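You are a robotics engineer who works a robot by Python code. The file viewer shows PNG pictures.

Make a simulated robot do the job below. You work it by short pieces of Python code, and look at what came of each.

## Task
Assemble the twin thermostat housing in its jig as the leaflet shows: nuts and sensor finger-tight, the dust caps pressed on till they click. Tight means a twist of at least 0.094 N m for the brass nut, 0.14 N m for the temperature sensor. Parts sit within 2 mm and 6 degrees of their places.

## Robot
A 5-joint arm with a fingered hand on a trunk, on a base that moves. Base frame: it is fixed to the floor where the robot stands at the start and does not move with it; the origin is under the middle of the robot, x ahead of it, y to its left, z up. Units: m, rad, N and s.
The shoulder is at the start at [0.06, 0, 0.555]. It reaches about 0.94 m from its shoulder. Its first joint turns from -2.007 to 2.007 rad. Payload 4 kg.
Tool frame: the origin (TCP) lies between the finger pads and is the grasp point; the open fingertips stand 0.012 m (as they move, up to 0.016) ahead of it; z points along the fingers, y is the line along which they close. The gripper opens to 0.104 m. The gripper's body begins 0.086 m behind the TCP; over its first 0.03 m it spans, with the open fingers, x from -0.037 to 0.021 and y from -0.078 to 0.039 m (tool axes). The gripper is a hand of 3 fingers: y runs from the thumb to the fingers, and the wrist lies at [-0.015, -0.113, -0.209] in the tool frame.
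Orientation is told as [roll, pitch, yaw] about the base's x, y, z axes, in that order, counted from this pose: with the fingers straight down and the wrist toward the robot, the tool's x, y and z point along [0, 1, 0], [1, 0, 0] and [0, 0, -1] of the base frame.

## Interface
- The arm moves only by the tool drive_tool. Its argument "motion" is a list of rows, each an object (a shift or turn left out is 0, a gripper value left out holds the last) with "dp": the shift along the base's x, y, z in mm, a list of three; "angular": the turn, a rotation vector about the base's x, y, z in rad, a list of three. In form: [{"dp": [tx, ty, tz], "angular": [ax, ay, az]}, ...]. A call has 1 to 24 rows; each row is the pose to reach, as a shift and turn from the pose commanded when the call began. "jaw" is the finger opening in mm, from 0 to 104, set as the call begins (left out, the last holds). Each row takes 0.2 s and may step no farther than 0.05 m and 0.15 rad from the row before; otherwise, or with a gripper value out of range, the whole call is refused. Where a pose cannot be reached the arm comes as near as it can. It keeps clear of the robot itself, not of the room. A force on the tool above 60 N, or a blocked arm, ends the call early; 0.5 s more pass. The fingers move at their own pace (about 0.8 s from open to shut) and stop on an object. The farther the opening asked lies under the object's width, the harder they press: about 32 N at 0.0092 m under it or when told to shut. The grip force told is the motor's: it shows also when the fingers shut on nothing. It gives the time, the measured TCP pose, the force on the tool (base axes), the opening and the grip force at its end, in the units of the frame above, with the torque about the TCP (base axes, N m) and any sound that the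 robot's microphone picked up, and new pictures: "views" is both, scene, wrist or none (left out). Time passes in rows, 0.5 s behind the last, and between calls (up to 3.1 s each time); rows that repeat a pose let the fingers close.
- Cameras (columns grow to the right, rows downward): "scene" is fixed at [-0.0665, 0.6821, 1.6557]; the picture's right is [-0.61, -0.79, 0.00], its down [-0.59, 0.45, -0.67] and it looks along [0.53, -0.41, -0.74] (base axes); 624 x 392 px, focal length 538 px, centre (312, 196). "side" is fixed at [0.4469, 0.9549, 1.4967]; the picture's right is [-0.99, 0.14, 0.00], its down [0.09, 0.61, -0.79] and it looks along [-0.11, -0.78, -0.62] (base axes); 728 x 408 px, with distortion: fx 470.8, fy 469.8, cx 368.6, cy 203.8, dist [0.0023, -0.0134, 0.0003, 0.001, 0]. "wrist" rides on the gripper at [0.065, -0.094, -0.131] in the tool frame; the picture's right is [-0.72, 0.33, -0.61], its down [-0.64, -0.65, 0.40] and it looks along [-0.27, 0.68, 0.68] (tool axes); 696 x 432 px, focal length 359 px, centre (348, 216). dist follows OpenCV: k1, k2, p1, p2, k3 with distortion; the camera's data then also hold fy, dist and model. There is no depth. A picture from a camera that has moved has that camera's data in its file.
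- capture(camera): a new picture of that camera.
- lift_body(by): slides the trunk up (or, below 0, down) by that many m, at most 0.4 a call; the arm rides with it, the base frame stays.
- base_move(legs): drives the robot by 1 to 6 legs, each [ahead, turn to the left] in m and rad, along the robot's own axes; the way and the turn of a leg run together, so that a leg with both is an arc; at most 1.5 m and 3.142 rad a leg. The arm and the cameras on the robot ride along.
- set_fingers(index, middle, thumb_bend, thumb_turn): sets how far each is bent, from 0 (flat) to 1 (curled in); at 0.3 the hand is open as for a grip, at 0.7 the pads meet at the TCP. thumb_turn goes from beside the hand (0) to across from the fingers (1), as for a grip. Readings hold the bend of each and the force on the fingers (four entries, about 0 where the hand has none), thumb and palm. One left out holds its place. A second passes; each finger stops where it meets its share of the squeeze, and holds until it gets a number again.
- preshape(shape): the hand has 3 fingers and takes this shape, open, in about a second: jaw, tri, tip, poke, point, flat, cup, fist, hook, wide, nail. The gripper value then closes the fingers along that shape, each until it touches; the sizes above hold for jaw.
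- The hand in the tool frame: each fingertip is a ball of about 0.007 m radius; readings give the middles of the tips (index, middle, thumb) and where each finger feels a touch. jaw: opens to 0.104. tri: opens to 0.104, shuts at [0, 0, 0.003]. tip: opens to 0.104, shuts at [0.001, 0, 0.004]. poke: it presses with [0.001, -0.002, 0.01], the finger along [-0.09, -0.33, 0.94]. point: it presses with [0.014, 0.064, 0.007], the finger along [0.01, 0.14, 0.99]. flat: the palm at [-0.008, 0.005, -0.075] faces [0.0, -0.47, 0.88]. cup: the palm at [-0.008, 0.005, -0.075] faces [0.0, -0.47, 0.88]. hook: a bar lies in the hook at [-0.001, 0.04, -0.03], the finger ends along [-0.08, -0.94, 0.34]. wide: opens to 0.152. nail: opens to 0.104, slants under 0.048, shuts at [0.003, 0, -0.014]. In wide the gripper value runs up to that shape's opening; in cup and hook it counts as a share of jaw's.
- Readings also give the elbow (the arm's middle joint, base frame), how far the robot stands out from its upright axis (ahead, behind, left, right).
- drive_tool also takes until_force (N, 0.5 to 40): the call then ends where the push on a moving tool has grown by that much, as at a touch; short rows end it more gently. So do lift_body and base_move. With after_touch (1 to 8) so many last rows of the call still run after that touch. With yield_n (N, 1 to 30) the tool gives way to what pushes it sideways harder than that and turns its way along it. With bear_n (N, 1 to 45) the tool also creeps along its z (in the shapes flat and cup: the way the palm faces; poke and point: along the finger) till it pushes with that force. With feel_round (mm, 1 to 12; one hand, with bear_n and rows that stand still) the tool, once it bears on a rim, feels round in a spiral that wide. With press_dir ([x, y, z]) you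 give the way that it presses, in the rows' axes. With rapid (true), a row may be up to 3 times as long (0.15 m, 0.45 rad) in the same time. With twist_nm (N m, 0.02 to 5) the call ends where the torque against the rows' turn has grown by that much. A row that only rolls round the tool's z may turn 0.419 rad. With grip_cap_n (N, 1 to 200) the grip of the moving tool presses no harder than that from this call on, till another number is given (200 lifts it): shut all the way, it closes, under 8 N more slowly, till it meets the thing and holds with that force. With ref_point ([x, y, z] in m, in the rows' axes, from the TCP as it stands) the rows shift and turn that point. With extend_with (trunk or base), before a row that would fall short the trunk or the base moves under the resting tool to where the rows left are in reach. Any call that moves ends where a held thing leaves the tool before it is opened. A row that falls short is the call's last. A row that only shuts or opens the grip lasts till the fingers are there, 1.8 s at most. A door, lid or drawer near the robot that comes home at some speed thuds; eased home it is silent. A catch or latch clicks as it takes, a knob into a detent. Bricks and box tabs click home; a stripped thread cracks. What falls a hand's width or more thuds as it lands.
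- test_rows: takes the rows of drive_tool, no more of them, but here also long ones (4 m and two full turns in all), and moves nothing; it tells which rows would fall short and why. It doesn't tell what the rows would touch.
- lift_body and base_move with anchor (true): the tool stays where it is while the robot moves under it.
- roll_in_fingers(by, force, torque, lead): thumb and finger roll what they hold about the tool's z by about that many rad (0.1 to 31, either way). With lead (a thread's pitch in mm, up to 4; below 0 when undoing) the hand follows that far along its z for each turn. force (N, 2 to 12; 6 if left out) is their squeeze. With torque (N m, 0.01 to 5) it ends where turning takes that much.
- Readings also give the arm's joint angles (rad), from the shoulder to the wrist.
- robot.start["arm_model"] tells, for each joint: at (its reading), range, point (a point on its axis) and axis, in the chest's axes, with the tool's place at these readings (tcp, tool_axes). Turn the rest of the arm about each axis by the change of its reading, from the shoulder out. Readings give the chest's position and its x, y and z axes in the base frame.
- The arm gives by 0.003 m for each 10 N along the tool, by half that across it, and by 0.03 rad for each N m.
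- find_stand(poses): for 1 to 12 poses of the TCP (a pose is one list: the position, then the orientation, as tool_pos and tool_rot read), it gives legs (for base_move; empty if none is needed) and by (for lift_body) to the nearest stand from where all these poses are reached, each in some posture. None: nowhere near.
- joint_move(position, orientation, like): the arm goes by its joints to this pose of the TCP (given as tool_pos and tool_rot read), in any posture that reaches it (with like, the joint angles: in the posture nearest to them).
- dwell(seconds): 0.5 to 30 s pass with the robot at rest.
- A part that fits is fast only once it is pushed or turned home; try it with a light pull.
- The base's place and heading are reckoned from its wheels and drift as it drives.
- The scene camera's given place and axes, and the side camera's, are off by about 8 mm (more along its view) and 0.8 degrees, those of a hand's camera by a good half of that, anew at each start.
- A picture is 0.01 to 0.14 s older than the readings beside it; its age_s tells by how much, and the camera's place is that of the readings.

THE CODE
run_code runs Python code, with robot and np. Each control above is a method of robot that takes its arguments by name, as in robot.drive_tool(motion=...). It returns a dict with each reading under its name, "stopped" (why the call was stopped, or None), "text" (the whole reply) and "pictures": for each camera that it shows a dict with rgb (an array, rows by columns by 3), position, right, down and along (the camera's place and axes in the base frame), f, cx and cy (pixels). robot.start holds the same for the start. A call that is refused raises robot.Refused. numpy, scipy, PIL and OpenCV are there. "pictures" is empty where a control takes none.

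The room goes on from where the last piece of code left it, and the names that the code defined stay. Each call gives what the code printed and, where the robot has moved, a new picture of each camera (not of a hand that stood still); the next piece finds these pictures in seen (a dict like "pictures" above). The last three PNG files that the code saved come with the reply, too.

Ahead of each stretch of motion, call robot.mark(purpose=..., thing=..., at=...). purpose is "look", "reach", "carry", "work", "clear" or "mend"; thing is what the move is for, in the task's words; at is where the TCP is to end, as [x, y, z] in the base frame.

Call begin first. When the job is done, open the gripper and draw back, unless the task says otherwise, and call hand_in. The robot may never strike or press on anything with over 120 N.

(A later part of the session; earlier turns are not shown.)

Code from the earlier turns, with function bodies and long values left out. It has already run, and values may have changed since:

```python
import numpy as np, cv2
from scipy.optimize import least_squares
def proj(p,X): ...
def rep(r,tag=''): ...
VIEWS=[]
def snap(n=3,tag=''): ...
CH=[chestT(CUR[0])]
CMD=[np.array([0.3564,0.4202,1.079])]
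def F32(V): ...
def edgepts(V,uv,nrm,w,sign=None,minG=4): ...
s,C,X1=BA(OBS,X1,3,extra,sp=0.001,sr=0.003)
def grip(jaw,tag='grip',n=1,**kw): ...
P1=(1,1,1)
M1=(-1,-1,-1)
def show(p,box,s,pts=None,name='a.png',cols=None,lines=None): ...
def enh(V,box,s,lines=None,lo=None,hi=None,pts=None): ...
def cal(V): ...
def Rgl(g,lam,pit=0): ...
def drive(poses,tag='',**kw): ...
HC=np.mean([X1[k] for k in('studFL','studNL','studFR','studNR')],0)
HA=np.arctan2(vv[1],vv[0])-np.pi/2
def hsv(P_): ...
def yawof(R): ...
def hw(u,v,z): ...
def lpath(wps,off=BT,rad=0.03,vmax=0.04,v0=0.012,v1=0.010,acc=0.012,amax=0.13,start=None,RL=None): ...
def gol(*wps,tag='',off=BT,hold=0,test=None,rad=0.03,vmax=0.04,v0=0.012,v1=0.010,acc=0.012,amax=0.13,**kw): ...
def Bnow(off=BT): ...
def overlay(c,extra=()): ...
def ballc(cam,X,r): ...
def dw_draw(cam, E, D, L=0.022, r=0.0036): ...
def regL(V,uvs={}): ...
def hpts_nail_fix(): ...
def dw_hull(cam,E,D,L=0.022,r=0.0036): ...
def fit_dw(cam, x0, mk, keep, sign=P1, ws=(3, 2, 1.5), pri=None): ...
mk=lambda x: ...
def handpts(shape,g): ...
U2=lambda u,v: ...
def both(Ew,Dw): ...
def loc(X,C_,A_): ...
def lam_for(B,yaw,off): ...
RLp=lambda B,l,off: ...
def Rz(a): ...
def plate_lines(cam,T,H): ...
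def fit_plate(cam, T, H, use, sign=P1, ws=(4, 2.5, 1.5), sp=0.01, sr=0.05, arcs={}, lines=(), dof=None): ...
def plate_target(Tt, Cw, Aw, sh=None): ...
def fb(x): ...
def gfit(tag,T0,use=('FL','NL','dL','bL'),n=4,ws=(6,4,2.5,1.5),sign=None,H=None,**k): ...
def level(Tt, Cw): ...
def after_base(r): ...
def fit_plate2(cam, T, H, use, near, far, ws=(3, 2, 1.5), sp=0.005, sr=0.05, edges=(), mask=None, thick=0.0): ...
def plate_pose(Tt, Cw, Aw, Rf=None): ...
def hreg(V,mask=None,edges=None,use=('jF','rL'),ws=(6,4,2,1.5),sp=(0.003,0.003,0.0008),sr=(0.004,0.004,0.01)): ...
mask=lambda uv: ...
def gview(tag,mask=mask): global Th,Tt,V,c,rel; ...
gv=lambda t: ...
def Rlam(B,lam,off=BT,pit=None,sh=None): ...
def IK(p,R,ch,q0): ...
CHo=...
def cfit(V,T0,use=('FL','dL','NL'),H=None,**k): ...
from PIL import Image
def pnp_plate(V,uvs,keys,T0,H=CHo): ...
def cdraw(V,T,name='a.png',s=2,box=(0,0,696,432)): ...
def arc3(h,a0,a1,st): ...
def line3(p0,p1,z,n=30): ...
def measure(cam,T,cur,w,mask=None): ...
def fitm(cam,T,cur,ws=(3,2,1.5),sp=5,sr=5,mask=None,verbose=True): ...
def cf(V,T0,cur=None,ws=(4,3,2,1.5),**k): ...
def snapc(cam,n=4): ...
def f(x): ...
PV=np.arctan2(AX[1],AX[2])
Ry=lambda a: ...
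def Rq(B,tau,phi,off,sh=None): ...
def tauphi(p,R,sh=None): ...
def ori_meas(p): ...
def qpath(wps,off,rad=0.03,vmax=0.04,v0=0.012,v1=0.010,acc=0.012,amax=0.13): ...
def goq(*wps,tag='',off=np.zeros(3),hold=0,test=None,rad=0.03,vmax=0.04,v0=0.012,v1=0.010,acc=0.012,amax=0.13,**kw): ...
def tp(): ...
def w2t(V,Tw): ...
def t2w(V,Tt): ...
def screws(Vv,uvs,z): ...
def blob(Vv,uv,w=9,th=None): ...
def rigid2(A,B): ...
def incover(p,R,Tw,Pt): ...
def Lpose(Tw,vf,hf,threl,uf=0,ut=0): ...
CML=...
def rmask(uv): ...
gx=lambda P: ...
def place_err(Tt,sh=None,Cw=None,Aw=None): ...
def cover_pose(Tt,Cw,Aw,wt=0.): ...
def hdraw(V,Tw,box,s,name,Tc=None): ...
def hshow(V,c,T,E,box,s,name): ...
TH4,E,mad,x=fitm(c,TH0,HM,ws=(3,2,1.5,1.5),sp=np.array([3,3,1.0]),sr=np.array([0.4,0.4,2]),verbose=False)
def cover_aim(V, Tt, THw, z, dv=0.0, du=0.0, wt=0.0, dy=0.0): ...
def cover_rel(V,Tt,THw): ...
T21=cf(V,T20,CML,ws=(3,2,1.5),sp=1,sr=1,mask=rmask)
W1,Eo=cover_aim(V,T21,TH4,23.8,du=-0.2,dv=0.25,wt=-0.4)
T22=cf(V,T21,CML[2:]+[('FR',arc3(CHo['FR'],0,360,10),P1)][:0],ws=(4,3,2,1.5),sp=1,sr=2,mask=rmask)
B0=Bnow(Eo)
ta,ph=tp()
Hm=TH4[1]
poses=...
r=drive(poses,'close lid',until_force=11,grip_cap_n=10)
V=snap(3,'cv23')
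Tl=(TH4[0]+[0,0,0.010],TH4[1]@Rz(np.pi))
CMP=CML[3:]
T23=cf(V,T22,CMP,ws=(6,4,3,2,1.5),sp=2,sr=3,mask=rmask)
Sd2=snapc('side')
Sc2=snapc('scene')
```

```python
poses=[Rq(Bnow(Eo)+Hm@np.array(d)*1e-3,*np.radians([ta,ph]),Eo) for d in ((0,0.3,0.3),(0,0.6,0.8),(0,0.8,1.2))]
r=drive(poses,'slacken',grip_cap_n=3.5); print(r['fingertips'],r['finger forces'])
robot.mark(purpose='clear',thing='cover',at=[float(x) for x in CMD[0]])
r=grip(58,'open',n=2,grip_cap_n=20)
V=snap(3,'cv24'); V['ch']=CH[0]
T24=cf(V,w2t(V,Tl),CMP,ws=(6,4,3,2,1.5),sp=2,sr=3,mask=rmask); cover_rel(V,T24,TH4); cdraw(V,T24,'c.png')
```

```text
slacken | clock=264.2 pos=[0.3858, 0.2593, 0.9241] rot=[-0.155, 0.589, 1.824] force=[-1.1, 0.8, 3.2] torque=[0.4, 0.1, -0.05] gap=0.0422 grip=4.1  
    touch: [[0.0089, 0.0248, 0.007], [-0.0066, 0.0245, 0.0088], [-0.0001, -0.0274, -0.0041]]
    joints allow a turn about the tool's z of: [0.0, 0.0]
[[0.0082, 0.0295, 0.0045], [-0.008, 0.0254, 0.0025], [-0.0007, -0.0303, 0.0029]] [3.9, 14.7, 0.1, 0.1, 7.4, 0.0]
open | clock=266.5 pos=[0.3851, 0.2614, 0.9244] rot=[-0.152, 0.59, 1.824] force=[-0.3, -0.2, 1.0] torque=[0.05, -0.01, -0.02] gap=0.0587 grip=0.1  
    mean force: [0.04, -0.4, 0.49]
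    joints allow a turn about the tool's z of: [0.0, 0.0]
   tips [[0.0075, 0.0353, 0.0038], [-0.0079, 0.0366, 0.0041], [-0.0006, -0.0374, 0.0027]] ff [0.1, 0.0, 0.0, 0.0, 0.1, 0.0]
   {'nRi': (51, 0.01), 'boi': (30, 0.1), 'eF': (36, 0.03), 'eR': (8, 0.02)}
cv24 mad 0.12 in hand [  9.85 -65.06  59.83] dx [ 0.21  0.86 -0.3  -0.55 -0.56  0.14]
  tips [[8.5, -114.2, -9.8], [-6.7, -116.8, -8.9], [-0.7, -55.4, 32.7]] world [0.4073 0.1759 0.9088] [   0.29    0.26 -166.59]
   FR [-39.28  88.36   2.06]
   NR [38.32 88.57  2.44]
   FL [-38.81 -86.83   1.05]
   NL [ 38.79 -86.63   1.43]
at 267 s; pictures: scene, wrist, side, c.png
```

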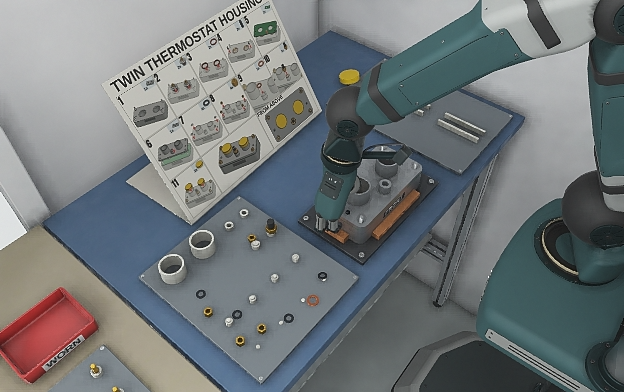

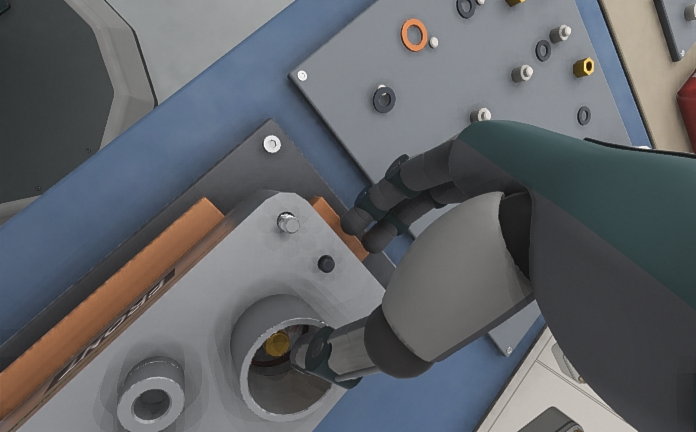

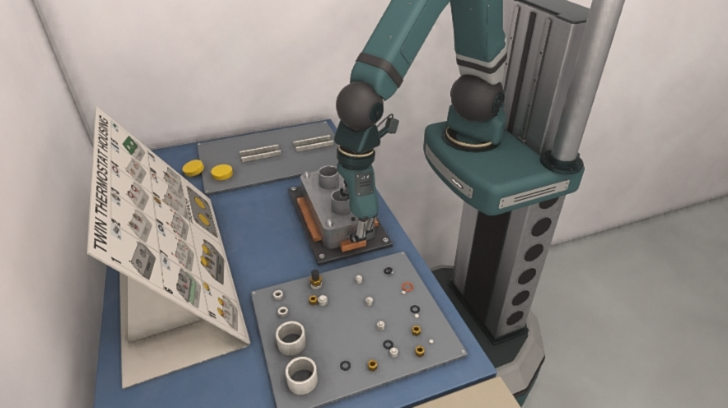

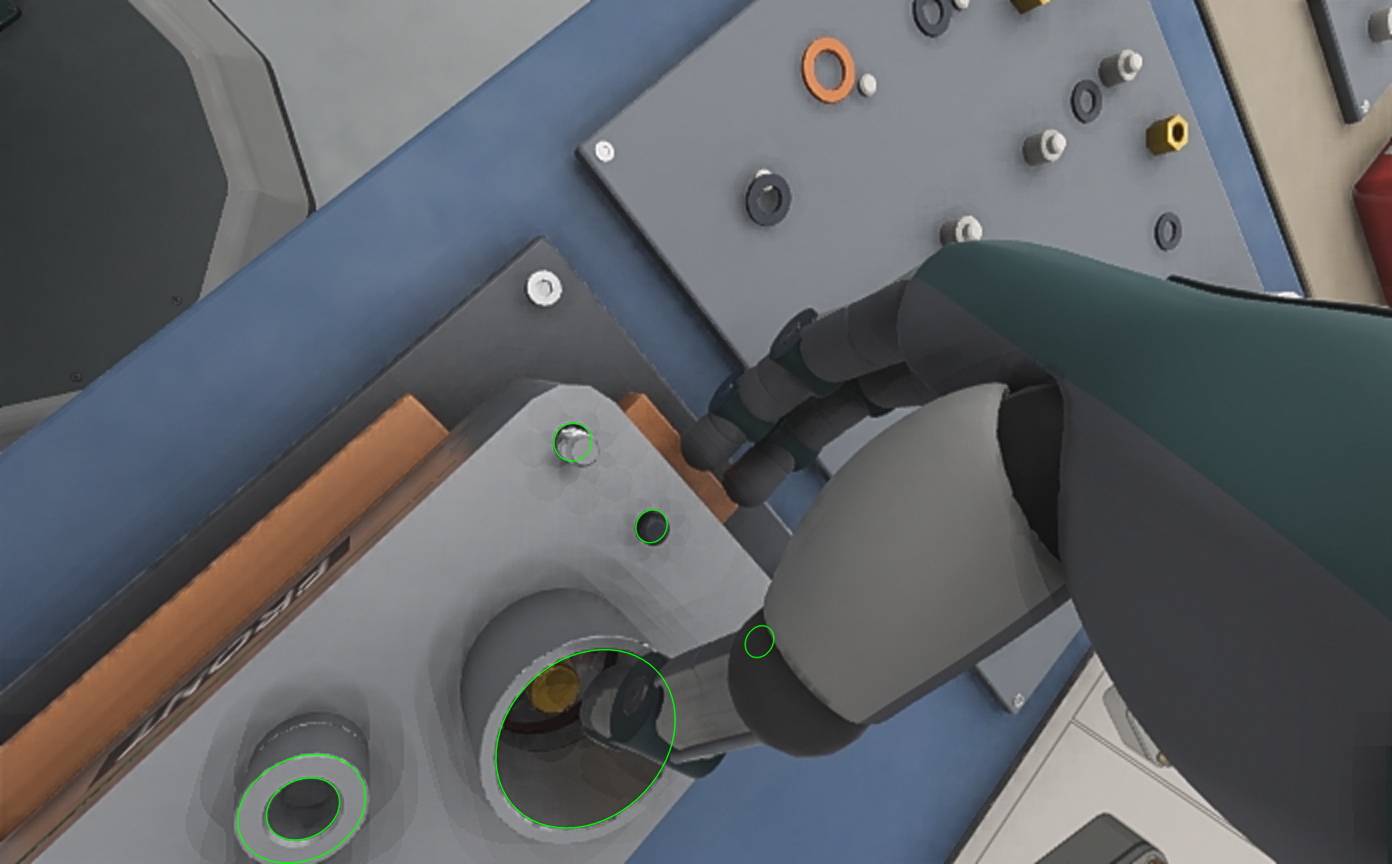

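```python
print({k:np.round(v,4).tolist() for k,v in X1.items()})
print([(i,v['tag']) for i,v in enumerate(VIEWS)][:60])
V20=gv('cv20'); V24=gv('cv24')
Image.fromarray(enh(V20,(350,0,600,160),5,lo=20,hi=200)).save('a.png'); Image.fromarray(enh(V24,(350,0,620,140),5,lo=20,hi=200)).save('b.png')
Sd2=snapc('side'); Sc2=snapc('scene'); show(Sc2,(170,190,350,370),6,name='c.png')
```

```text
{'t1a': [0.565, 0.3859, 0.8572], 't1b': [0.285, 0.3179, 0.8572], 't1c': [0.2287, 0.5491, 0.8572], 'th1top': [0.4961, 0.5019, 0.9095], 'th2top': [0.4796, 0.5698, 0.9093], 'or1': [0.4283, 0.4859, 0.8614], 'or2': [0.3714, 0.4289, 0.8611], 'dw1top': [0.5218, 0.3998, 0.877], 'dw2top': [0.5119, 0.4386, 0.8773], 'senstop': [0.4541, 0.3812, 0.8912], 'w1': [0.4149, 0.5521, 0.8581], 'w2': [0.3439, 0.5222, 0.8581], 'w3': [0.2875, 0.4569, 0.8582], 'w4': [0.3205, 0.3627, 0.8598], 'cu': [0.2913, 0.405, 0.8585], 'n1': [0.3736, 0.5593, 0.8669], 'n2': [0.2975, 0.5435, 0.8669], 'n3': [0.2954, 0.5043, 0.8669], 'n4': [0.46, 0.4204, 0.8669], 'studFL': [0.4215, 0.2757, 0.9212], 'studNL': [0.346, 0.2571, 0.9212], 'studFR': [0.463, 0.1053, 0.9212], 'studNR': [0.3877, 0.0868, 0.9212], 'dhL': [0.3755, 0.2641, 0.899], 'dhR': [0.4174, 0.0929, 0.899], 'boreL': [0.3943, 0.2254, 0.899], 'boreR': [0.4161, 0.1361, 0.899], 'jigFL': [0.4415, 0.3111, 0.8622], 'jigNL': [0.3131, 0.2803, 0.8631], 'capL': [0.6686, -0.0042, 0.871], 'capR': [0.6911, -0.1039, 0.8697], 'covL': [0.5732, -0.0401, 0.9089], 'covR': [0.5935, -0.1282, 0.9091], 'covboss': [0.6108, -0.078, 0.8939], 'covFL': [0.6004, 0.0098, 0.8766], 'covNL': [0.5244, -0.0085, 0.8768], 'covdL': [0.5708, 0.0039, 0.8776], 'covNR': [0.5668, -0.1804, 0.8762], 'gFL': [0.4638, -0.0223, 0.8716], 'gdL': [0.4175, -0.0338, 0.8716], 'gFR': [0.5061, -0.1945, 0.8716], 'gdR': [0.4597, -0.2054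, 0.8714], 'gNR': [0.4303, -0.2122, 0.8721], 'gR': [0.4586, -0.1633, 0.8711], 't2a': [0.698, 0.059, 0.8555], 't2b': [0.7498, -0.1603, 0.8571], 't2c': [0.3587, -0.0252, 0.8554], 't2d': [0.4116, -0.2447, 0.8569], 'pA': [0.444, 0.4234, 0.8692], 'pB': [0.3774, 0.3806, 0.8675], 'pC': [0.364, 0.4336, 0.8679], 'pD': [0.3517, 0.4875, 0.867], 'pE': [0.3384, 0.5413, 0.8674], 'q1': [0.301, 0.4183, 0.8593], 'q2': [0.2878, 0.4716, 0.859], 'q3': [0.2746, 0.5253, 0.8598], 'q4': [0.313, 0.3658, 0.859], 't1d': [0.5089, 0.6172, 0.8572], 'fl2': [0.4802, 0.57, 0.8868], 'w1i': [0.4149, 0.5521, 0.8574], 'or1t': [0.4292, 0.4849, 0.8613], 'or1b': [0.4299, 0.4848, 0.8553], 'w2i': [0.3441, 0.5222, 0.8573], 'w3i': [0.2876, 0.4569, 0.8573], 'cup1': [0.4962, 0.5018, 0.8855], 'cup2': [0.48, 0.5697, 0.8855]}
[(0, 'tray1'), (1, 'th1'), (2, 'th1 open'), (3, 'th1 held in cup'), (4, 'th1 lifted'), (5, 'over boreR'), (6, 'flange above rim'), (7, 'seated'), (8, 'seated'), (9, 'th1 placed'), (10, 'housing right, open'), (11, 'th2'), (12, 'th2 open'), (13, 'th2 held in cup'), (14, 'over boreL'), (15, 'th2 seated'), (16, 'or1'), (17, 'or1 touch'), (18, 'or1 open'), (19, 'or1 held'), (20, 'or1 lifted'), (21, 'nail52'), (22, 'or2'), (23, 'or2 nails down'), (24, 'or2 held'), (25, 'or2 lifted'), (26, 'ring over R'), (27, 'ring dip'), (28, 'ring set'), (29, 'ring released'), (30, 'or1 hook'), (31, 'or1 dragged'), (32, 'or1 held'), (33, 'or1 lifted'), (34, 'ring over L'), (35, 'ring set'), (36, 'ring released'), (37, 'housing with rings'), (38, 'dw1'), (39, 'dw1 open'), (40, 'dw1 held'), (41, 'dw1 lifted'), (42, 'dw over R'), (43, 'dw in R'), (44, 'dwR released'), (45, 'dw2'), (46, 'dw2 open'), (47, 'dw2 held'), (48, 'dw over L'), (49, 'dw in L'), (50, 'dowels in'), (51, 'dw over L'), (52, 'dowel lying'), (53, 'dl2'),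 (54, 'before base move'), (55, 'tray2 tip'), (56, 'tray2 nail'), (57, 'hover lying'), (58, 'nails down'), (59, 'lying held')]
at 267 s; pictures: a.png, b.png, c.png
```

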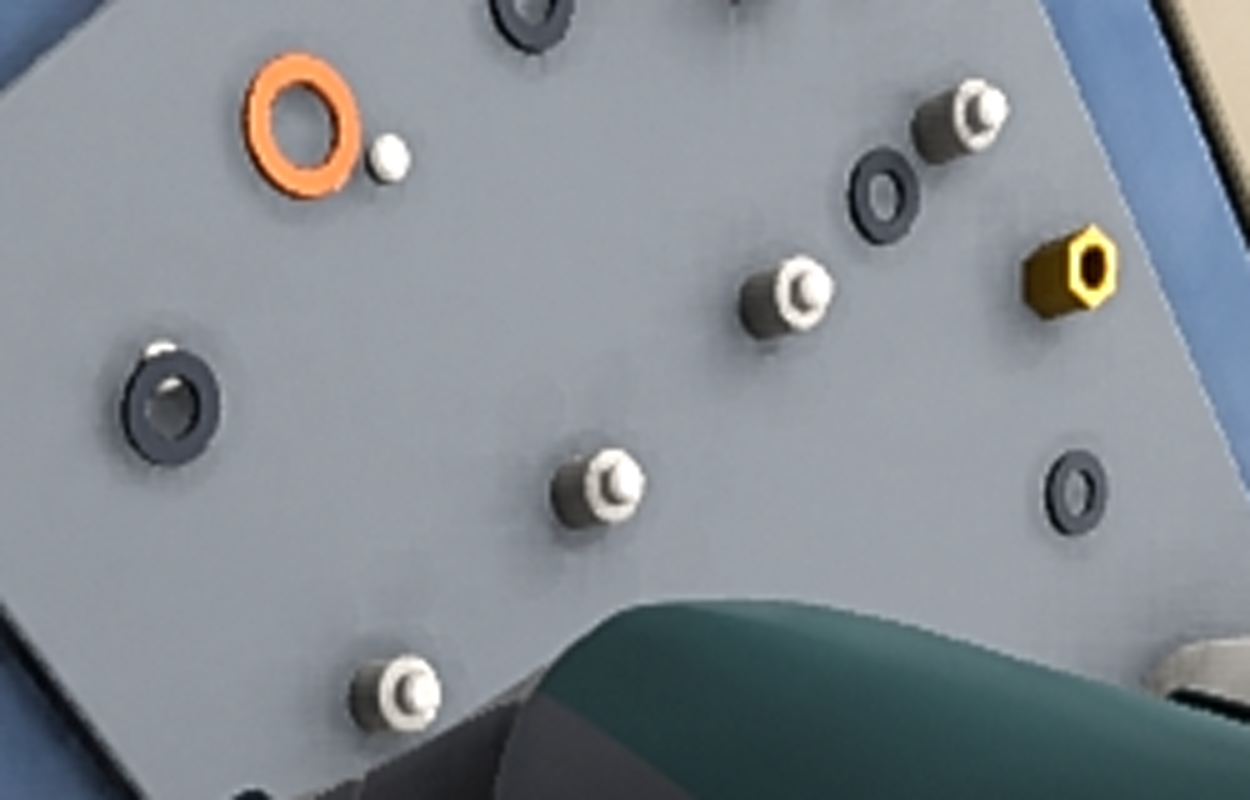

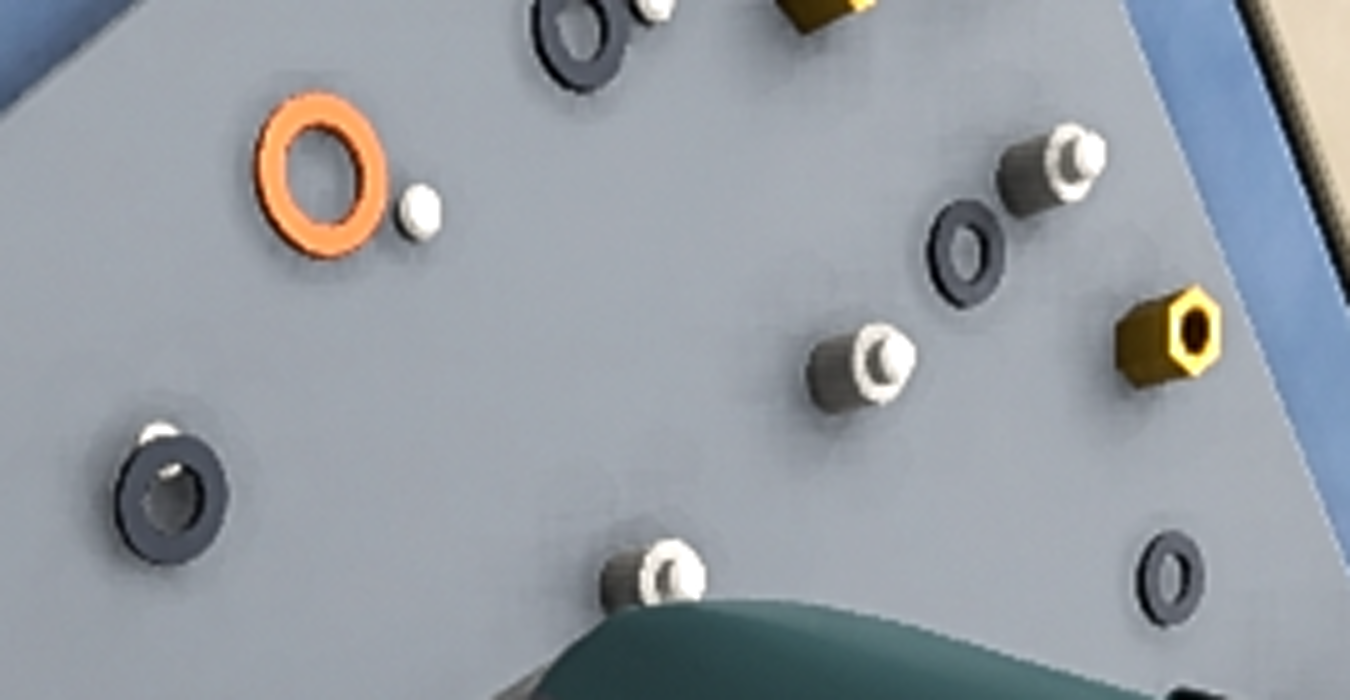

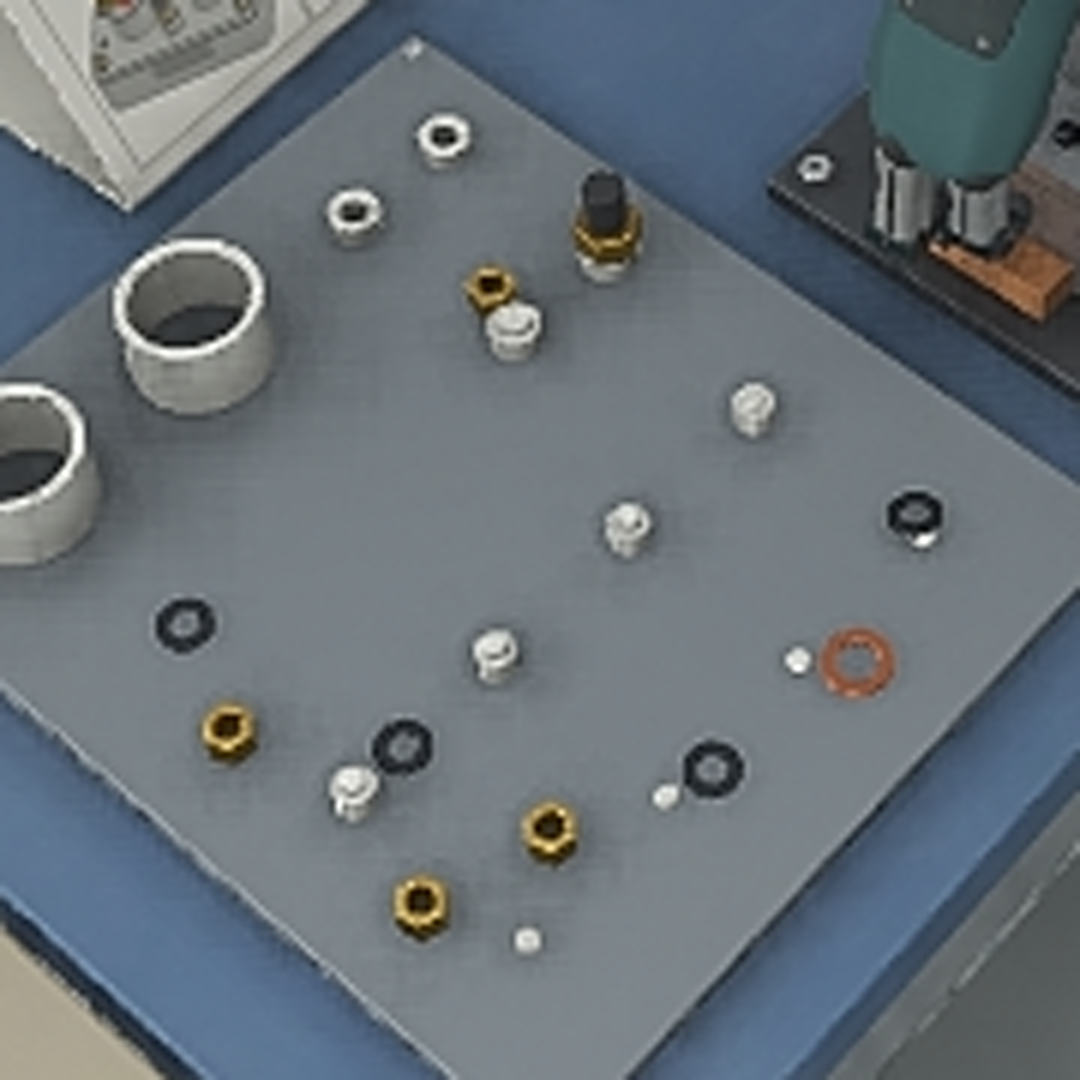

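```python
def best_views(P,n=4,vs=None):
    out=[]
    for i,v in enumerate(VIEWS[:54]):
        try: c=C[i] if i in C else cal(v)
        except Exception as e: continue
        d=(P-c['position'])@c['along']
        if d<0.05: continue
        uv=proj(c,P).ravel()
        if 20<uv[0]<676 and 20<uv[1]<412 and not(uv[0]>300 and uv[1]>110+max(0,(480-uv[0]))*0.5): out.append((round(d,3),i,v['tag'],uv.round(0)))
    return sorted(out,key=lambda a:a[0])[:n]
for k in ('senstop','n4','n1','n2','n3','w1','w2','w3','w4','cu'): print(k,best_views(X1[k]))
```

```text
senstop [(np.float64(0.149), 15, 'th2 seated', array([39., 29.])), (np.float64(0.172), 37, 'housing with rings', array([34., 80.])), (np.float64(0.173), 14, 'over boreL', array([33., 90.])), (np.float64(0.181), 49, 'dw in L', array([128.,  89.]))]
n4 [(np.float64(0.131), 39, 'dw1 open', array([224., 378.])), (np.float64(0.131), 40, 'dw1 held', array([223., 378.])), (np.float64(0.14), 38, 'dw1', array([208., 384.])), (np.float64(0.169), 41, 'dw1 lifted', array([180., 390.]))]
n1 [(np.float64(0.126), 17, 'or1 touch', array([133., 212.])), (np.float64(0.126), 32, 'or1 held', array([178., 152.])), (np.float64(0.127), 18, 'or1 open', array([136., 215.])), (np.float64(0.127), 19, 'or1 held', array([137., 215.]))]
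n2 []
n3 [(np.float64(0.093), 23, 'or2 nails down', array([ 60., 260.])), (np.float64(0.093), 24, 'or2 held', array([ 66., 258.])), (np.float64(0.097), 30, 'or1 hook', array([110., 408.])), (np.float64(0.104), 25, 'or2 lifted', array([ 58., 276.]))]
w1 [(np.float64(0.14), 3, 'th1 held in cup', array([ 93., 346.])), (np.float64(0.141), 2, 'th1 open', array([ 96., 345.])), (np.float64(0.163), 17, 'or1 touch', array([224., 190.])), (np.float64(0.163), 32, 'or1 held', array([258., 143.]))]
w2 [(np.float64(0.114), 17, 'or1 touch', array([119., 358.])), (np.float64(0.114), 18, 'or1 open', array([123., 361.])), (np.float64(0.114), 32, 'or1 held', array([171., 292.])), (np.float64(0.115), 19, 'or1 held', array([124., 361.]))]
w3 [(np.float64(0.101), 23, 'or2 nails down', array([162., 408.])), (np.float64(0.101), 24, 'or2 held', array([167., 406.])), (np.float64(0.112), 25, 'or2 lifted', array([150., 408.])), (np.float64(0.265), 0, 'tray1', array([ 90., 397.]))]
w4 [(np.float64(0.134), 49, 'dw in L', array([ 39., 393.])), (np.float64(0.142), 48, 'dw over L', array([ 38., 407.])), (np.float64(0.145), 51, 'dw over L', array([ 45., 397.])), (np.float64(0.145), 52, 'dowel lying', array([ 45., 397.]))]
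cu []
at 267 s; pictures: none, as the robot has not moved
```

```python
def camv(i): 
    v=VIEWS[i]; c=dict(C[i]) if i in C else cal(v); c['rgb']=v['rgb']; c['f32']=F32(v); return c
def tile(i,P,h=40,s=6,lines=None):
    c=camv(i); uv=proj(c,P).ravel(); x0=int(np.clip(uv[0]-h,0,696-2*h)); y0=int(np.clip(uv[1]-h,0,432-2*h))
    return enh(c,(x0,y0,x0+2*h,y0+2*h),s,lo=10,hi=200,lines=lines)
T_=[tile(49,X1['senstop']-[0,0,0.015]),tile(37,X1['senstop']-[0,0,0.015]),tile(38,X1['n4']),tile(17,X1['n1']),tile(17,X1['w2']),tile(23,X1['n3'])]
Image.fromarray(np.vstack([np.hstack(T_[:3]),np.hstack(T_[3:])])).save('a.png')
Image.fromarray(cv2.resize(VIEWS[23]['rgb'],None,fx=2,fy=2,interpolation=cv2.INTER_CUBIC)).save('b.png')
Image.fromarray(cv2.resize(VIEWS[38]['rgb'],None,fx=2,fy=2,interpolation=cv2.INTER_CUBIC)).save('c.png')
```

```text
at 267 s; pictures: a.png, b.png, c.png
```

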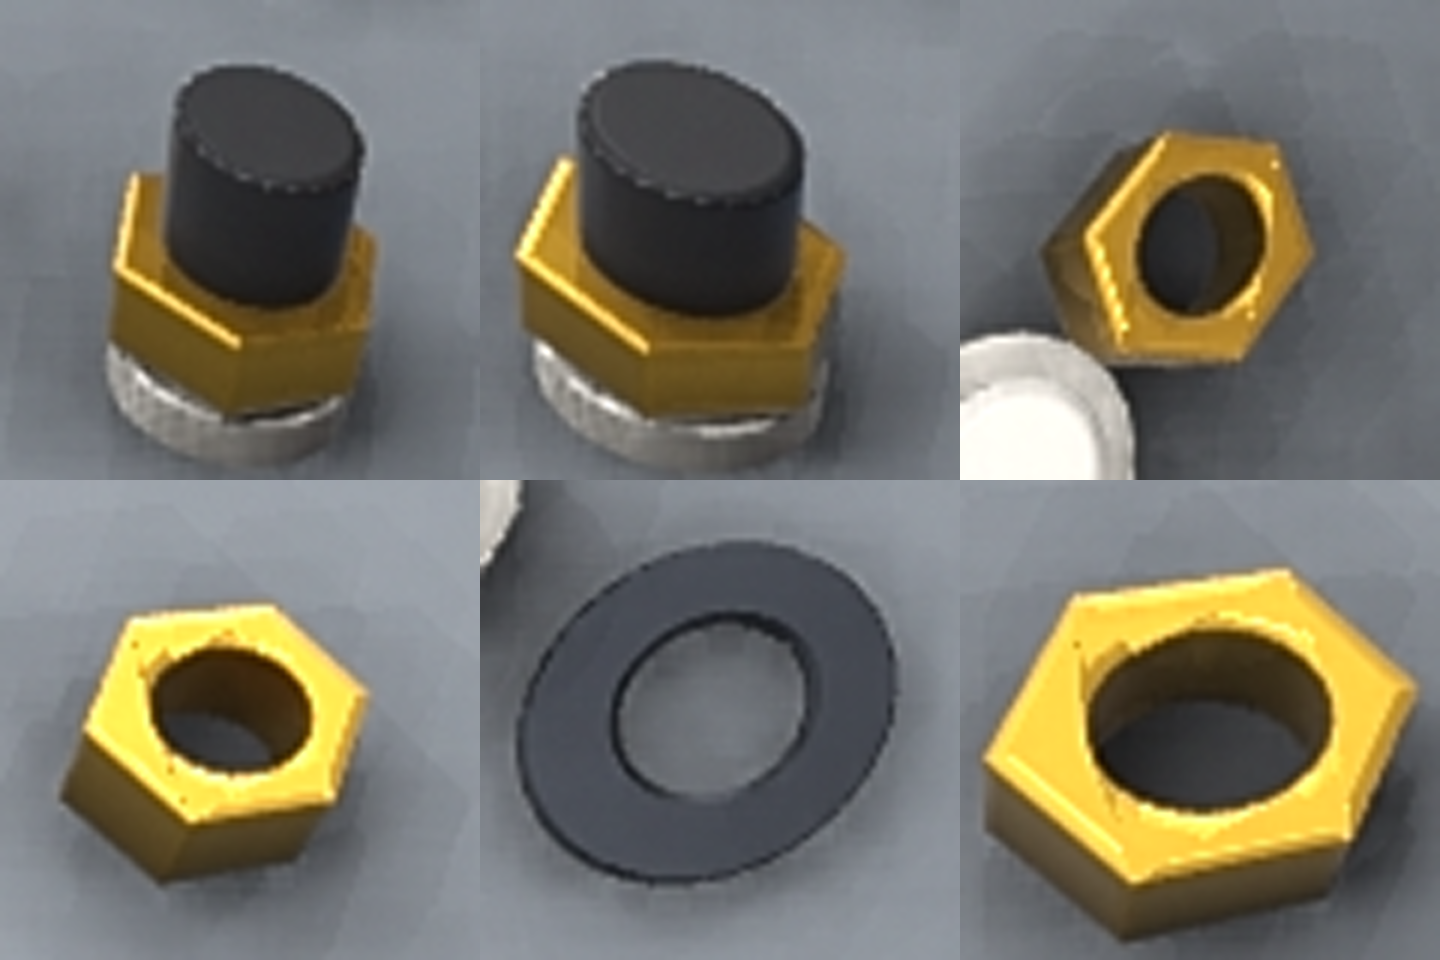

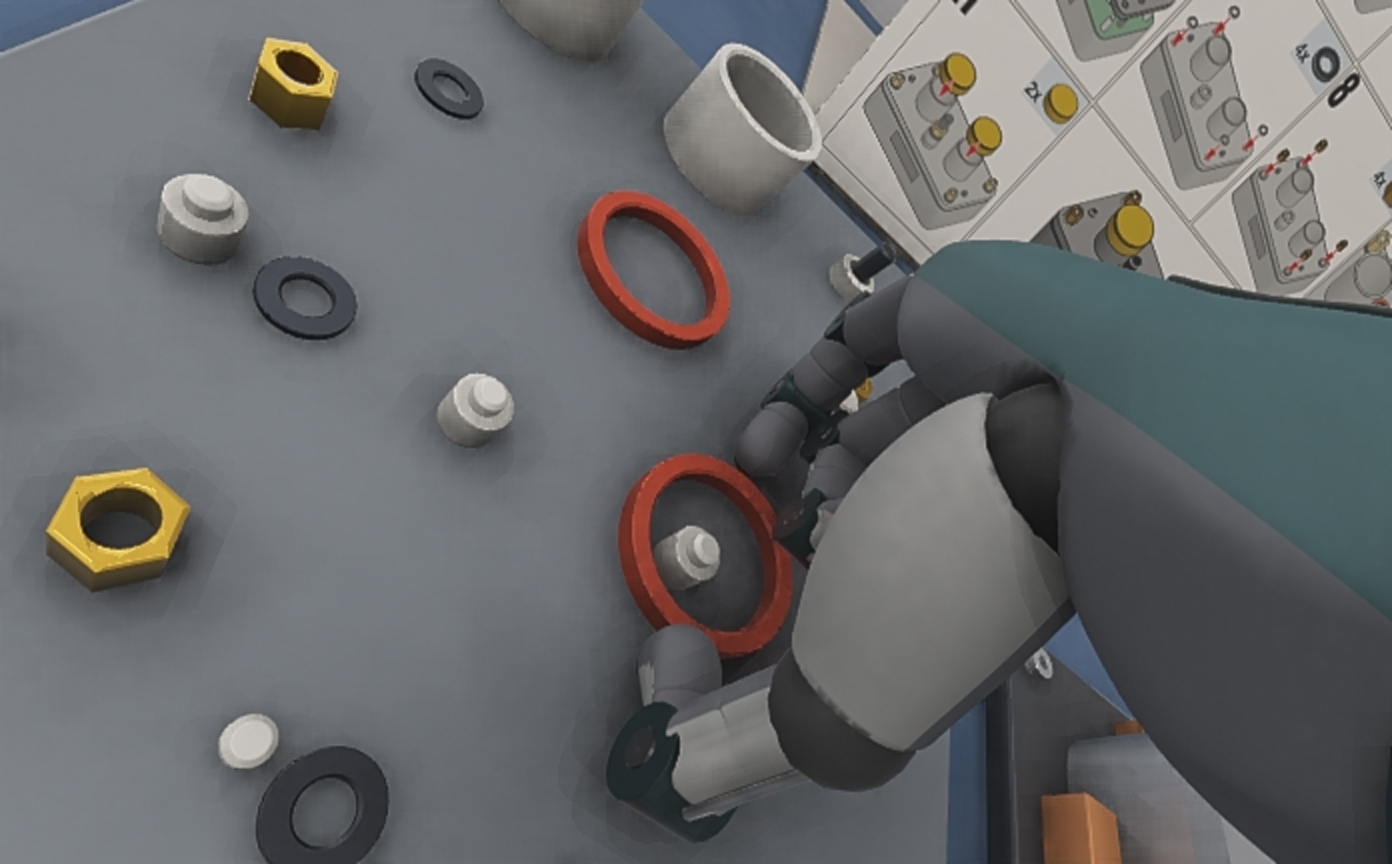

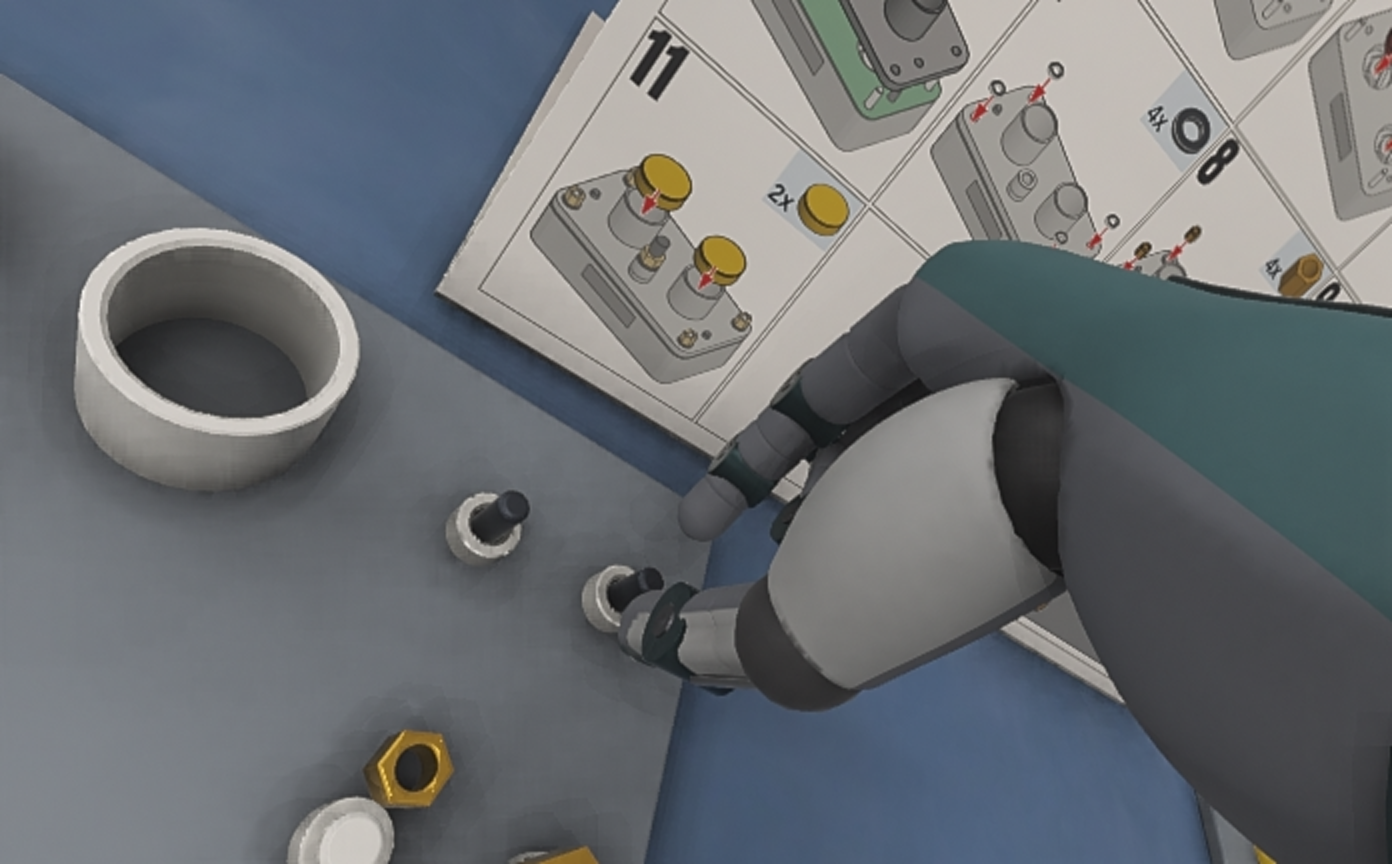

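```python
from scipy.spatial import ConvexHull
def prism(af,h,n=6,z0=0.):
    a=np.arange(n)*2*np.pi/n+np.pi/n; r=af/2/np.cos(np.pi/n) if n==6 else af/2
    return np.vstack([np.c_[r*np.cos(a),r*np.sin(a),0*a+z] for z in(z0,z0+h)])   # flats face local x
def hullpts(uv,step=1.5):
    h=uv[ConvexHull(uv).vertices]; P_=[];N=[]
    d=np.roll(h,-1,0)-h; L=np.linalg.norm(d,axis=1); s=np.r_[0,np.cumsum(L)]; g=np.arange(step/2,s[-1],step); i=np.searchsorted(s,g)-1
    return h[i]+d[i]*((g-s[i])/L[i])[:,None],np.c_[d[i,1],-d[i,0]]/L[i][:,None],h
def hulld(uv,E):
    eq=ConvexHull(uv).equations; return (E@eq[:,:2].T+eq[:,2]).max(1)
YEL=(-1,-0.6,1.6)
def fit_sil(cams,model,x0,prior,sign,ws=(4,3,2,1.5),masks=None,extra=None,minG=4):
    # model(x)-> 3D points (world); extra(x)-> list of (centre,R,r,sign) circles
    x=np.array(x0,float); x0=x.copy(); prior=np.array(prior,float); a=np.radians(np.arange(0,360,8.))
    cp=lambda c,cc,R,r:proj(c,cc+np.c_[r*np.cos(a),r*np.sin(a),0*a]@R.T)
    for w in ws:
        Es=[];Cs=[]
        for j,c in enumerate(cams):
            P_,N,_=hullpts(proj(c,model(x))); m=np.ones(len(P_),bool) if masks is None else masks[j](P_)
            E,ok=edgepts(c,P_[m],N[m],w,sign,minG); Es.append(E[ok]); cl=[]
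            for k,(cc,R,r,sg) in enumerate(extra(x) if extra else []):
                uv=cp(c,cc,R,r); t=np.roll(uv,-1,0)-np.roll(uv,1,0); n=np.c_[t[:,1],-t[:,0]]; n/=np.linalg.norm(n,axis=1)[:,None]; n*=np.sign(((uv-uv.mean(0))*n).sum(1))[:,None]
                m=np.ones(len(uv),bool) if masks is None else masks[j](uv); E,ok=edgepts(c,uv[m],n[m],min(w,2),sg,minG); cl.append(E[ok])
            Cs.append(cl)
        def f(x):
            res=[(x-x0)/prior]
            for c,E,cl in zip(cams,Es,Cs):
                if len(E): res.append(hulld(proj(c,model(x)),E)/0.4)
                for (cc,R,r,sg),E2 in zip(extra(x) if extra else [],cl):
                    if len(E2): res.append(hulld(cp(c,cc,R,r),E2)/0.4)
            return np.concatenate(res)
        so=least_squares(f,x,loss='soft_l1',x_scale=prior); x=so.x
    return x,np.median(abs(so.fun[len(x):]))*0.4,Es
TZ=0.8567
NUT={}
for k,ids in (('n1',[17,23,32]),('n3',[23,30]),('n4',[38,39])):
  for i in ids:
    cams=[camv(i)]; best=None
    for y0 in np.radians([0,20,40]):
        mod=lambda x:np.r_[x[:2],TZ]+prism(x[3],x[4])@Rz(x[2]).T
        o=fit_sil(cams,mod,[*X1[k][:2],y0,0.013,0.010],[0.003,0.003,1,0.002,0.002],YEL,ws=(6,4,3,2,1.5),extra=None)
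        if best is None or o[1]<best[1]: best=o
    x=best[0]; NUT[k]=x; print(k,i,x[:2].round(4),(np.degrees(x[2])%60).round(1),(x[3:]*1e3).round(2),round(best[1],2))
for k,i in (('w2',17),('w2',23),('w1',17),('w3',23)):
    c=camv(i); mod=lambda x:np.r_[x[:2],TZ]+prism(x[2],x[3],48)
    x,mad,E=fit_sil([c],mod,[*X1[k][:2],0.017,0.0016],[0.003,0.003,0.002,0.0003],P1,extra=lambda x:[(np.r_[x[:2],TZ+0.0012],np.eye(3),0.0042,M1)]); print(k,i,x[:2].round(4),(x[2:]*1e3).round(2),round(mad,2))
```

```text
n1 17 [0.374  0.5604] 8.5 [12.86  9.63] 0.06
n1 23 [0.3743 0.5598] 7.5 [12.99  9.25] 0.07
n1 32 [0.3743 0.56  ] 7.7 [12.75  9.68] 0.09
n3 23 [0.2958 0.5043] 1.0 [12.83 10.29] 0.07
n3 30 [0.2963 0.5038] 1.0 [13.94  0.05] 0.07
n4 38 [0.4623 0.418 ] 27.4 [13.71  0.55] 0.1
n4 39 [0.4602 0.4208] 27.7 [12.23 11.41] 0.31
w2 17 [0.3442 0.5229] [16.97  1.82] 0.15
w2 23 [0.3444 0.5223] [16.85  1.63] 0.2
w1 17 [0.415  0.5528] [16.73  1.84] 0.21
w3 23 [0.288  0.4571] [16.73  2.38] 0.17
at 267 s; pictures: none, as the robot has not moved
```

```python
PARTS={k:X1[k][:2].copy() for k in('w1','w2','w3','w4','cu','n1','n2','n3','n4')}
def obstT(skip=()):
    O=[]
    for k in('pB','pC','pD','pE'): O+=[(k,X1[k][:2],0.0058,0.8650),(k,X1[k][:2],0.0034,0.8680)]
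    O+=[('pA',X1['pA'][:2],0.008,0.8662),('pA',X1['pA'][:2],0.0053,0.8692)]+[(k,X1[k][:2],0.0034,0.8595) for k in('q1','q2','q3','q4')]
    O+=[(k,X1[k][:2],0.021,0.8855) for k in('cup1','cup2')]+[(k,X1[k][:2],0.0075,0.866) for k in('dw1top','dw2top')]+[('sensor',X1['senstop'][:2],0.011,0.877),('sensor',X1['senstop'][:2],0.007,0.892)]
    O+=[(k,PARTS[k],0.0072,0.8667) for k in PARTS if k[0]=='n']+[(k,PARTS[k],0.0085 if k!='cu' else 0.01,0.8584) for k in PARTS if k[0]!='n']
    return [o for o in O if o[0] not in skip]
ZC=0.9087
hX=lambda u,v:np.r_[HC[:2],0][:2]+(Rz(HA)@np.array([u,v,0])*1e-3)[:2]
STUD={'NL':hX(-38.8,87.6),'FL':hX(38.8,87.6),'NR':hX(-38.8,-87.6),'FR':hX(38.8,-87.6),'boss':hX(-28,0)}
def obstH(skip=()):
    O=[('neckL',hX(0,45.8),0.0217,ZC+0.0315),('neckR',hX(0,-45.8),0.0217,ZC+0.0315),('boss',hX(-28,0),0.0108,ZC+0.017),('dwL',hX(-8.9,87.6),0.0036,ZC+0.0036),('dwR',hX(-8.9,-87.6),0.0036,ZC+0.0036)]+[(k,STUD[k],0.0075,ZC+0.0125) for k in('NL','FL','NR','FR')]
    return [o for o in O if o[0] not in skip]
def clr(p,R,shape,g,O,top=1):
    out=[]
    for k,Pt in handpts(shape,g).items():
        W=p+Pt@R.T
        for n,xy,r_,zt in O:
            if np.linalg.norm(xy-p[:2])>0.12: continue
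            dr=np.linalg.norm(W[:,:2]-xy,axis=1)-r_; dz=W[:,2]-zt; d=np.where((dr>0)&(dz>0),np.hypot(dr,dz),np.maximum(dr,dz)); out.append((round(float(d.min()*1e3),1),k,n))
    return sorted(out)[:top]
NP=np.array([0.003,0,-0.0052])   # nail edges' middle
def upright(P,b,off): R=Rgl(np.radians(b),0,0); return np.array(P)-R@off,R
bs=range(-30,71,10); print('      ',list(bs))
for k in('w1','w2','w3','w4','cu'):
    g=(20 if k=='cu' else 17)+5; print(k,[ (lambda o:f'{o[0]:.0f}{o[2]}')(clr(*upright([*PARTS[k],TZ],b,NP),'nail',g,obstT((k,)))[0]) for b in bs])
for k in('n1','n2','n3','n4'):
    print(k,'tip',[ (lambda o:f'{o[0]:.0f}{o[2]}')(clr(*upright([*PARTS[k],TZ+0.0085],b,np.array([0.001,0,0.004])),'tip',21,obstT((k,'w1','w2','w3','w4')))[0]) for b in bs])
    print(k,'nail',[ (lambda o:f'{o[0]:.0f}{o[2]}')(clr(*upright([*PARTS[k],TZ],b,NP),'nail',21,obstT((k,'w1','w2','w3','w4')))[0]) for b in bs])
for k in('NL','FL','NR','FR'):
    print(k,'nail',[ (lambda o:f'{o[0]:.0f}{o[2][:2]}')(clr(*upright([*STUD[k],ZC+0.007],b,NP),'nail',22,obstH((k,)))[0]) for b in bs])
    print(k,'tip',[ (lambda o:f'{o[0]:.0f}{o[2][:2]}')(clr(*upright([*STUD[k],ZC+0.010],b,np.array([0.001,0,0.004])),'tip',21,obstH((k,)))[0]) for b in bs])
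print('boss nail',[ (lambda o:f'{o[0]:.0f}{o[1]}')(clr(*upright([*STUD['boss'],ZC+0.017],b,NP),'nail',26,obstH(('boss',)))[0]) for b in bs])
print('boss tip',[ (lambda o:f'{o[0]:.0f}{o[1]}')(clr(*upright([*STUD['boss'],ZC+0.027],b,np.array([0.001,0,0.004])),'tip',28,obstH(('boss',)))[0]) for b in bs])
```

```text
[-30, -20, -10, 0, 10, 20, 30, 40, 50, 60, 70]
w1 ['-1n1', '-1n1', '-1n1', '-1n1', '-1n1', '5cup2', '3cup2', '-1cup2', '-1cup2', '3cup2', '10cup2']
w2 ['1n2', '1n2', '1n2', '2n3', '1n3', '1n3', '1n3', '3n3', '5n1', '3pE', '-1pE']
w3 ['8q2', '10q2', '12q2', '14q2', '12q2', '10q2', '7q2', '5q2', '4q2', '1q2', '0q2']
w4 ['2q4', '2q4', '2q4', '2q4', '3q4', '4q4', '5q4', '7q4', '8q4', '9q4', '11q4']
cu ['10q4', '10q4', '12w4', '9q1', '7q1', '4q1', '2q1', '0q1', '-0q1', '-1q1', '-0q1']
n1 tip ['19pE', '16pE', '13pE', '10pE', '8pE', '7pE', '7pE', '9pE', '10pE', '13pE', '16pE']
n1 nail ['19pE', '13pE', '8pE', '2pE', '-2pE', '-2pE', '-2pE', '-2pE', '2pE', '7pE', '13pE']
n2 tip ['9pE', '9pE', '10pE', '8q3', '5q3', '4q3', '2q3', '3q3', '3q3', '5q3', '6n3']
n2 nail ['4pE', '2pE', '2pE', '2pE', '2pE', '1pE', '1q3', '1pE', '2q3', '0n3', '-1n3']
n3 tip ['5q3', '6q3', '9q3', '12q3', '15q3', '16q2', '14q2', '11q2', '8n2', '6n2', '6n2']
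n3 nail ['3q3', '5q3', '9q3', '12q3', '11pD', '10pD', '13q2', '10q2', '6n2', '1n2', '-0n2']
n4 tip ['-6pA', '-7pA', '-8pA', '-6pA', '-6pA', '-4pA', '-2pA', '-0pA', '0sensor', '-2sensor', '-2sensor']
n4 nail ['-6pA', '-7pA', '-8pA', '-6pA', '-6pA', '-4pA', '-2pA', '-1pA', '-1sensor', '-6sensor', '-9sensor']
NL nail ['-5ne', '-7ne', '-7ne', '-10ne', '-7ne', '-0ne', '5ne', '9ne', '12ne', '12ne', '12ne']
NL tip ['1ne', '0ne', '0ne', '0ne', '0ne', '2ne', '5dw', '7dw', '10dw', '13dw', '15dw']
FL nail ['12ne', '12ne', '12ne', '13dw', '12ne', '5ne', '-3ne', '-10ne', '-10ne', '-10ne', '-10ne']
FL tip ['15ne', '15ne', '16ne', '18ne', '12ne', '6ne', '2ne', '-1ne', '-0ne', '1ne', '-0ne']
NR nail ['14dw', '12dw', '9dw', '8dw', '7dw', '6ne', '0ne', '-3ne', '-3ne', '-4ne', '-6ne']
NR tip ['12dw', '9dw', '7dw', '5dw', '4dw', '4dw', '4ne', '2ne', '2ne', '2ne', '1ne']
FR nail ['-10ne', '-10ne', '-6ne', '1ne', '9ne', '13dw', '13dw', '16dw', '20dw', '26dw', '24ne']
FR tip ['0ne', '-0ne', '1ne', '5ne', '10ne', '16ne', '21dw', '22dw', '25dw', '25ne', '21ne']
boss nail ['-4iDIP', '-4iDIP', '-2mPIP', '-2mPIP', '-2mPIP', '3mPIP', '6iDIP', '-0iDIP', '-4iDIP', '-4iDIP', '-4iDIP']
boss tip ['3iDIP', '3iDIP', '6iDIP', '10iDIP', '15iDIP', '10iDIP', '5iDIP', '3iDIP', '2iDIP', '2itip', '2itip']
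at 267 s; pictures: none, as the robot has not moved
```

```python
th=np.arctan2(TH4[1][1,0],TH4[1][0,0])-HA; G=(Rz(th),np.r_[TH4[0][:2],0]-Rz(th)@np.r_[HC[:2],0]); gx=lambda P:np.array(P)@G[0].T+G[1]; dG=th; print(np.degrees(th),G[1])
TUP=np.degrees(PV)
W4=gx(X1['w4']); print(W4)
ta,ph=tp(); C0=CMD[0].copy()
wps=[(C0+[0,0.002,0.045],ta,ph),(np.r_[0.5*(C0+W4)[:2],0.975],0.5*(ta+TUP),0.5*ph),(np.r_[W4[:2],0.925],TUP,0)]
P_=goq(*wps,test=True,rad=0.03)
for p,R in P_: print(p.round(3),(p+np.array([[0,0.037,0.004],[0,-0.037,0.003]])@R.T).round(3).tolist())
robot.mark(purpose='reach',thing='black washer',at=[float(W4[0]),float(W4[1]),0.862])
r=drive(P_,'to washer')
r=rep(robot.preshape(shape='nail'),'nail'); print(r['fingertips'],r['bend'],r['joint angles'])
V=snap(3,'w4 high'); V['ch']=CH[0]
```

```text
-0.46361345997236864 [ 0.0018 -0.0029  0.    ]
[0.3251 0.3572 0.8598]
13 [0.021 0.114] every row is in reach
[0.387 0.258 0.937] [[0.381, 0.286, 0.913], [0.396, 0.227, 0.955]]
[0.385 0.263 0.958] [[0.379, 0.291, 0.934], [0.392, 0.231, 0.975]]
[0.379 0.272 0.966] [[0.377, 0.302, 0.944], [0.383, 0.239, 0.983]]
[0.373 0.282 0.97 ] [[0.374, 0.313, 0.949], [0.373, 0.248, 0.984]]
[0.367 0.291 0.972] [[0.371, 0.323, 0.953], [0.363, 0.257, 0.984]]
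[0.36  0.301 0.971] [[0.368, 0.334, 0.954], [0.354, 0.266, 0.981]]
[0.354 0.311 0.967] [[0.365, 0.343, 0.953], [0.344, 0.276, 0.975]]
[0.348 0.32  0.961] [[0.362, 0.353, 0.949], [0.335, 0.286, 0.966]]
[0.342 0.33  0.953] [[0.359, 0.362, 0.943], [0.326, 0.296, 0.956]]
[0.336 0.339 0.943] [[0.355, 0.37, 0.935], [0.318, 0.307, 0.944]]
[0.331 0.348 0.935] [[0.352, 0.378, 0.929], [0.31, 0.317, 0.934]]
[0.327 0.354 0.928] [[0.35, 0.383, 0.924], [0.305, 0.324, 0.926]]
[0.325 0.357 0.925] [[0.348, 0.386, 0.921], [0.302, 0.328, 0.922]]
to washer | clock=269.5 pos=[0.3252, 0.3586, 0.9243] rot=[-0.002, -0.003, 0.895] force=[-0.1, -0.8, -0.3] torque=[0.02, -0.01, 0.02] gap=0.0587 grip=0.1  
    joints allow a turn about the tool's z of: [0.0, 0.0]
nail | clock=270.4 pos=[0.3252, 0.3588, 0.9246] rot=[-0.004, -0.004, 0.898] force=[0.2, -0.7, 0.4] torque=[-0.01, 0.0, 0.02] gap=0.0934 grip=0.0  
[[0.0007, 0.0595, 0.0024], [-0.0095, -0.0038, -0.043], [-0.0001, -0.0587, 0.0014]] [0.31, 0.9, 0.33, 0.97] [-0.62, 0.031, 0.0, 2.409, 0.0, 0.052, -0.005]
at 271 s; pictures: scene, wrist, side
```

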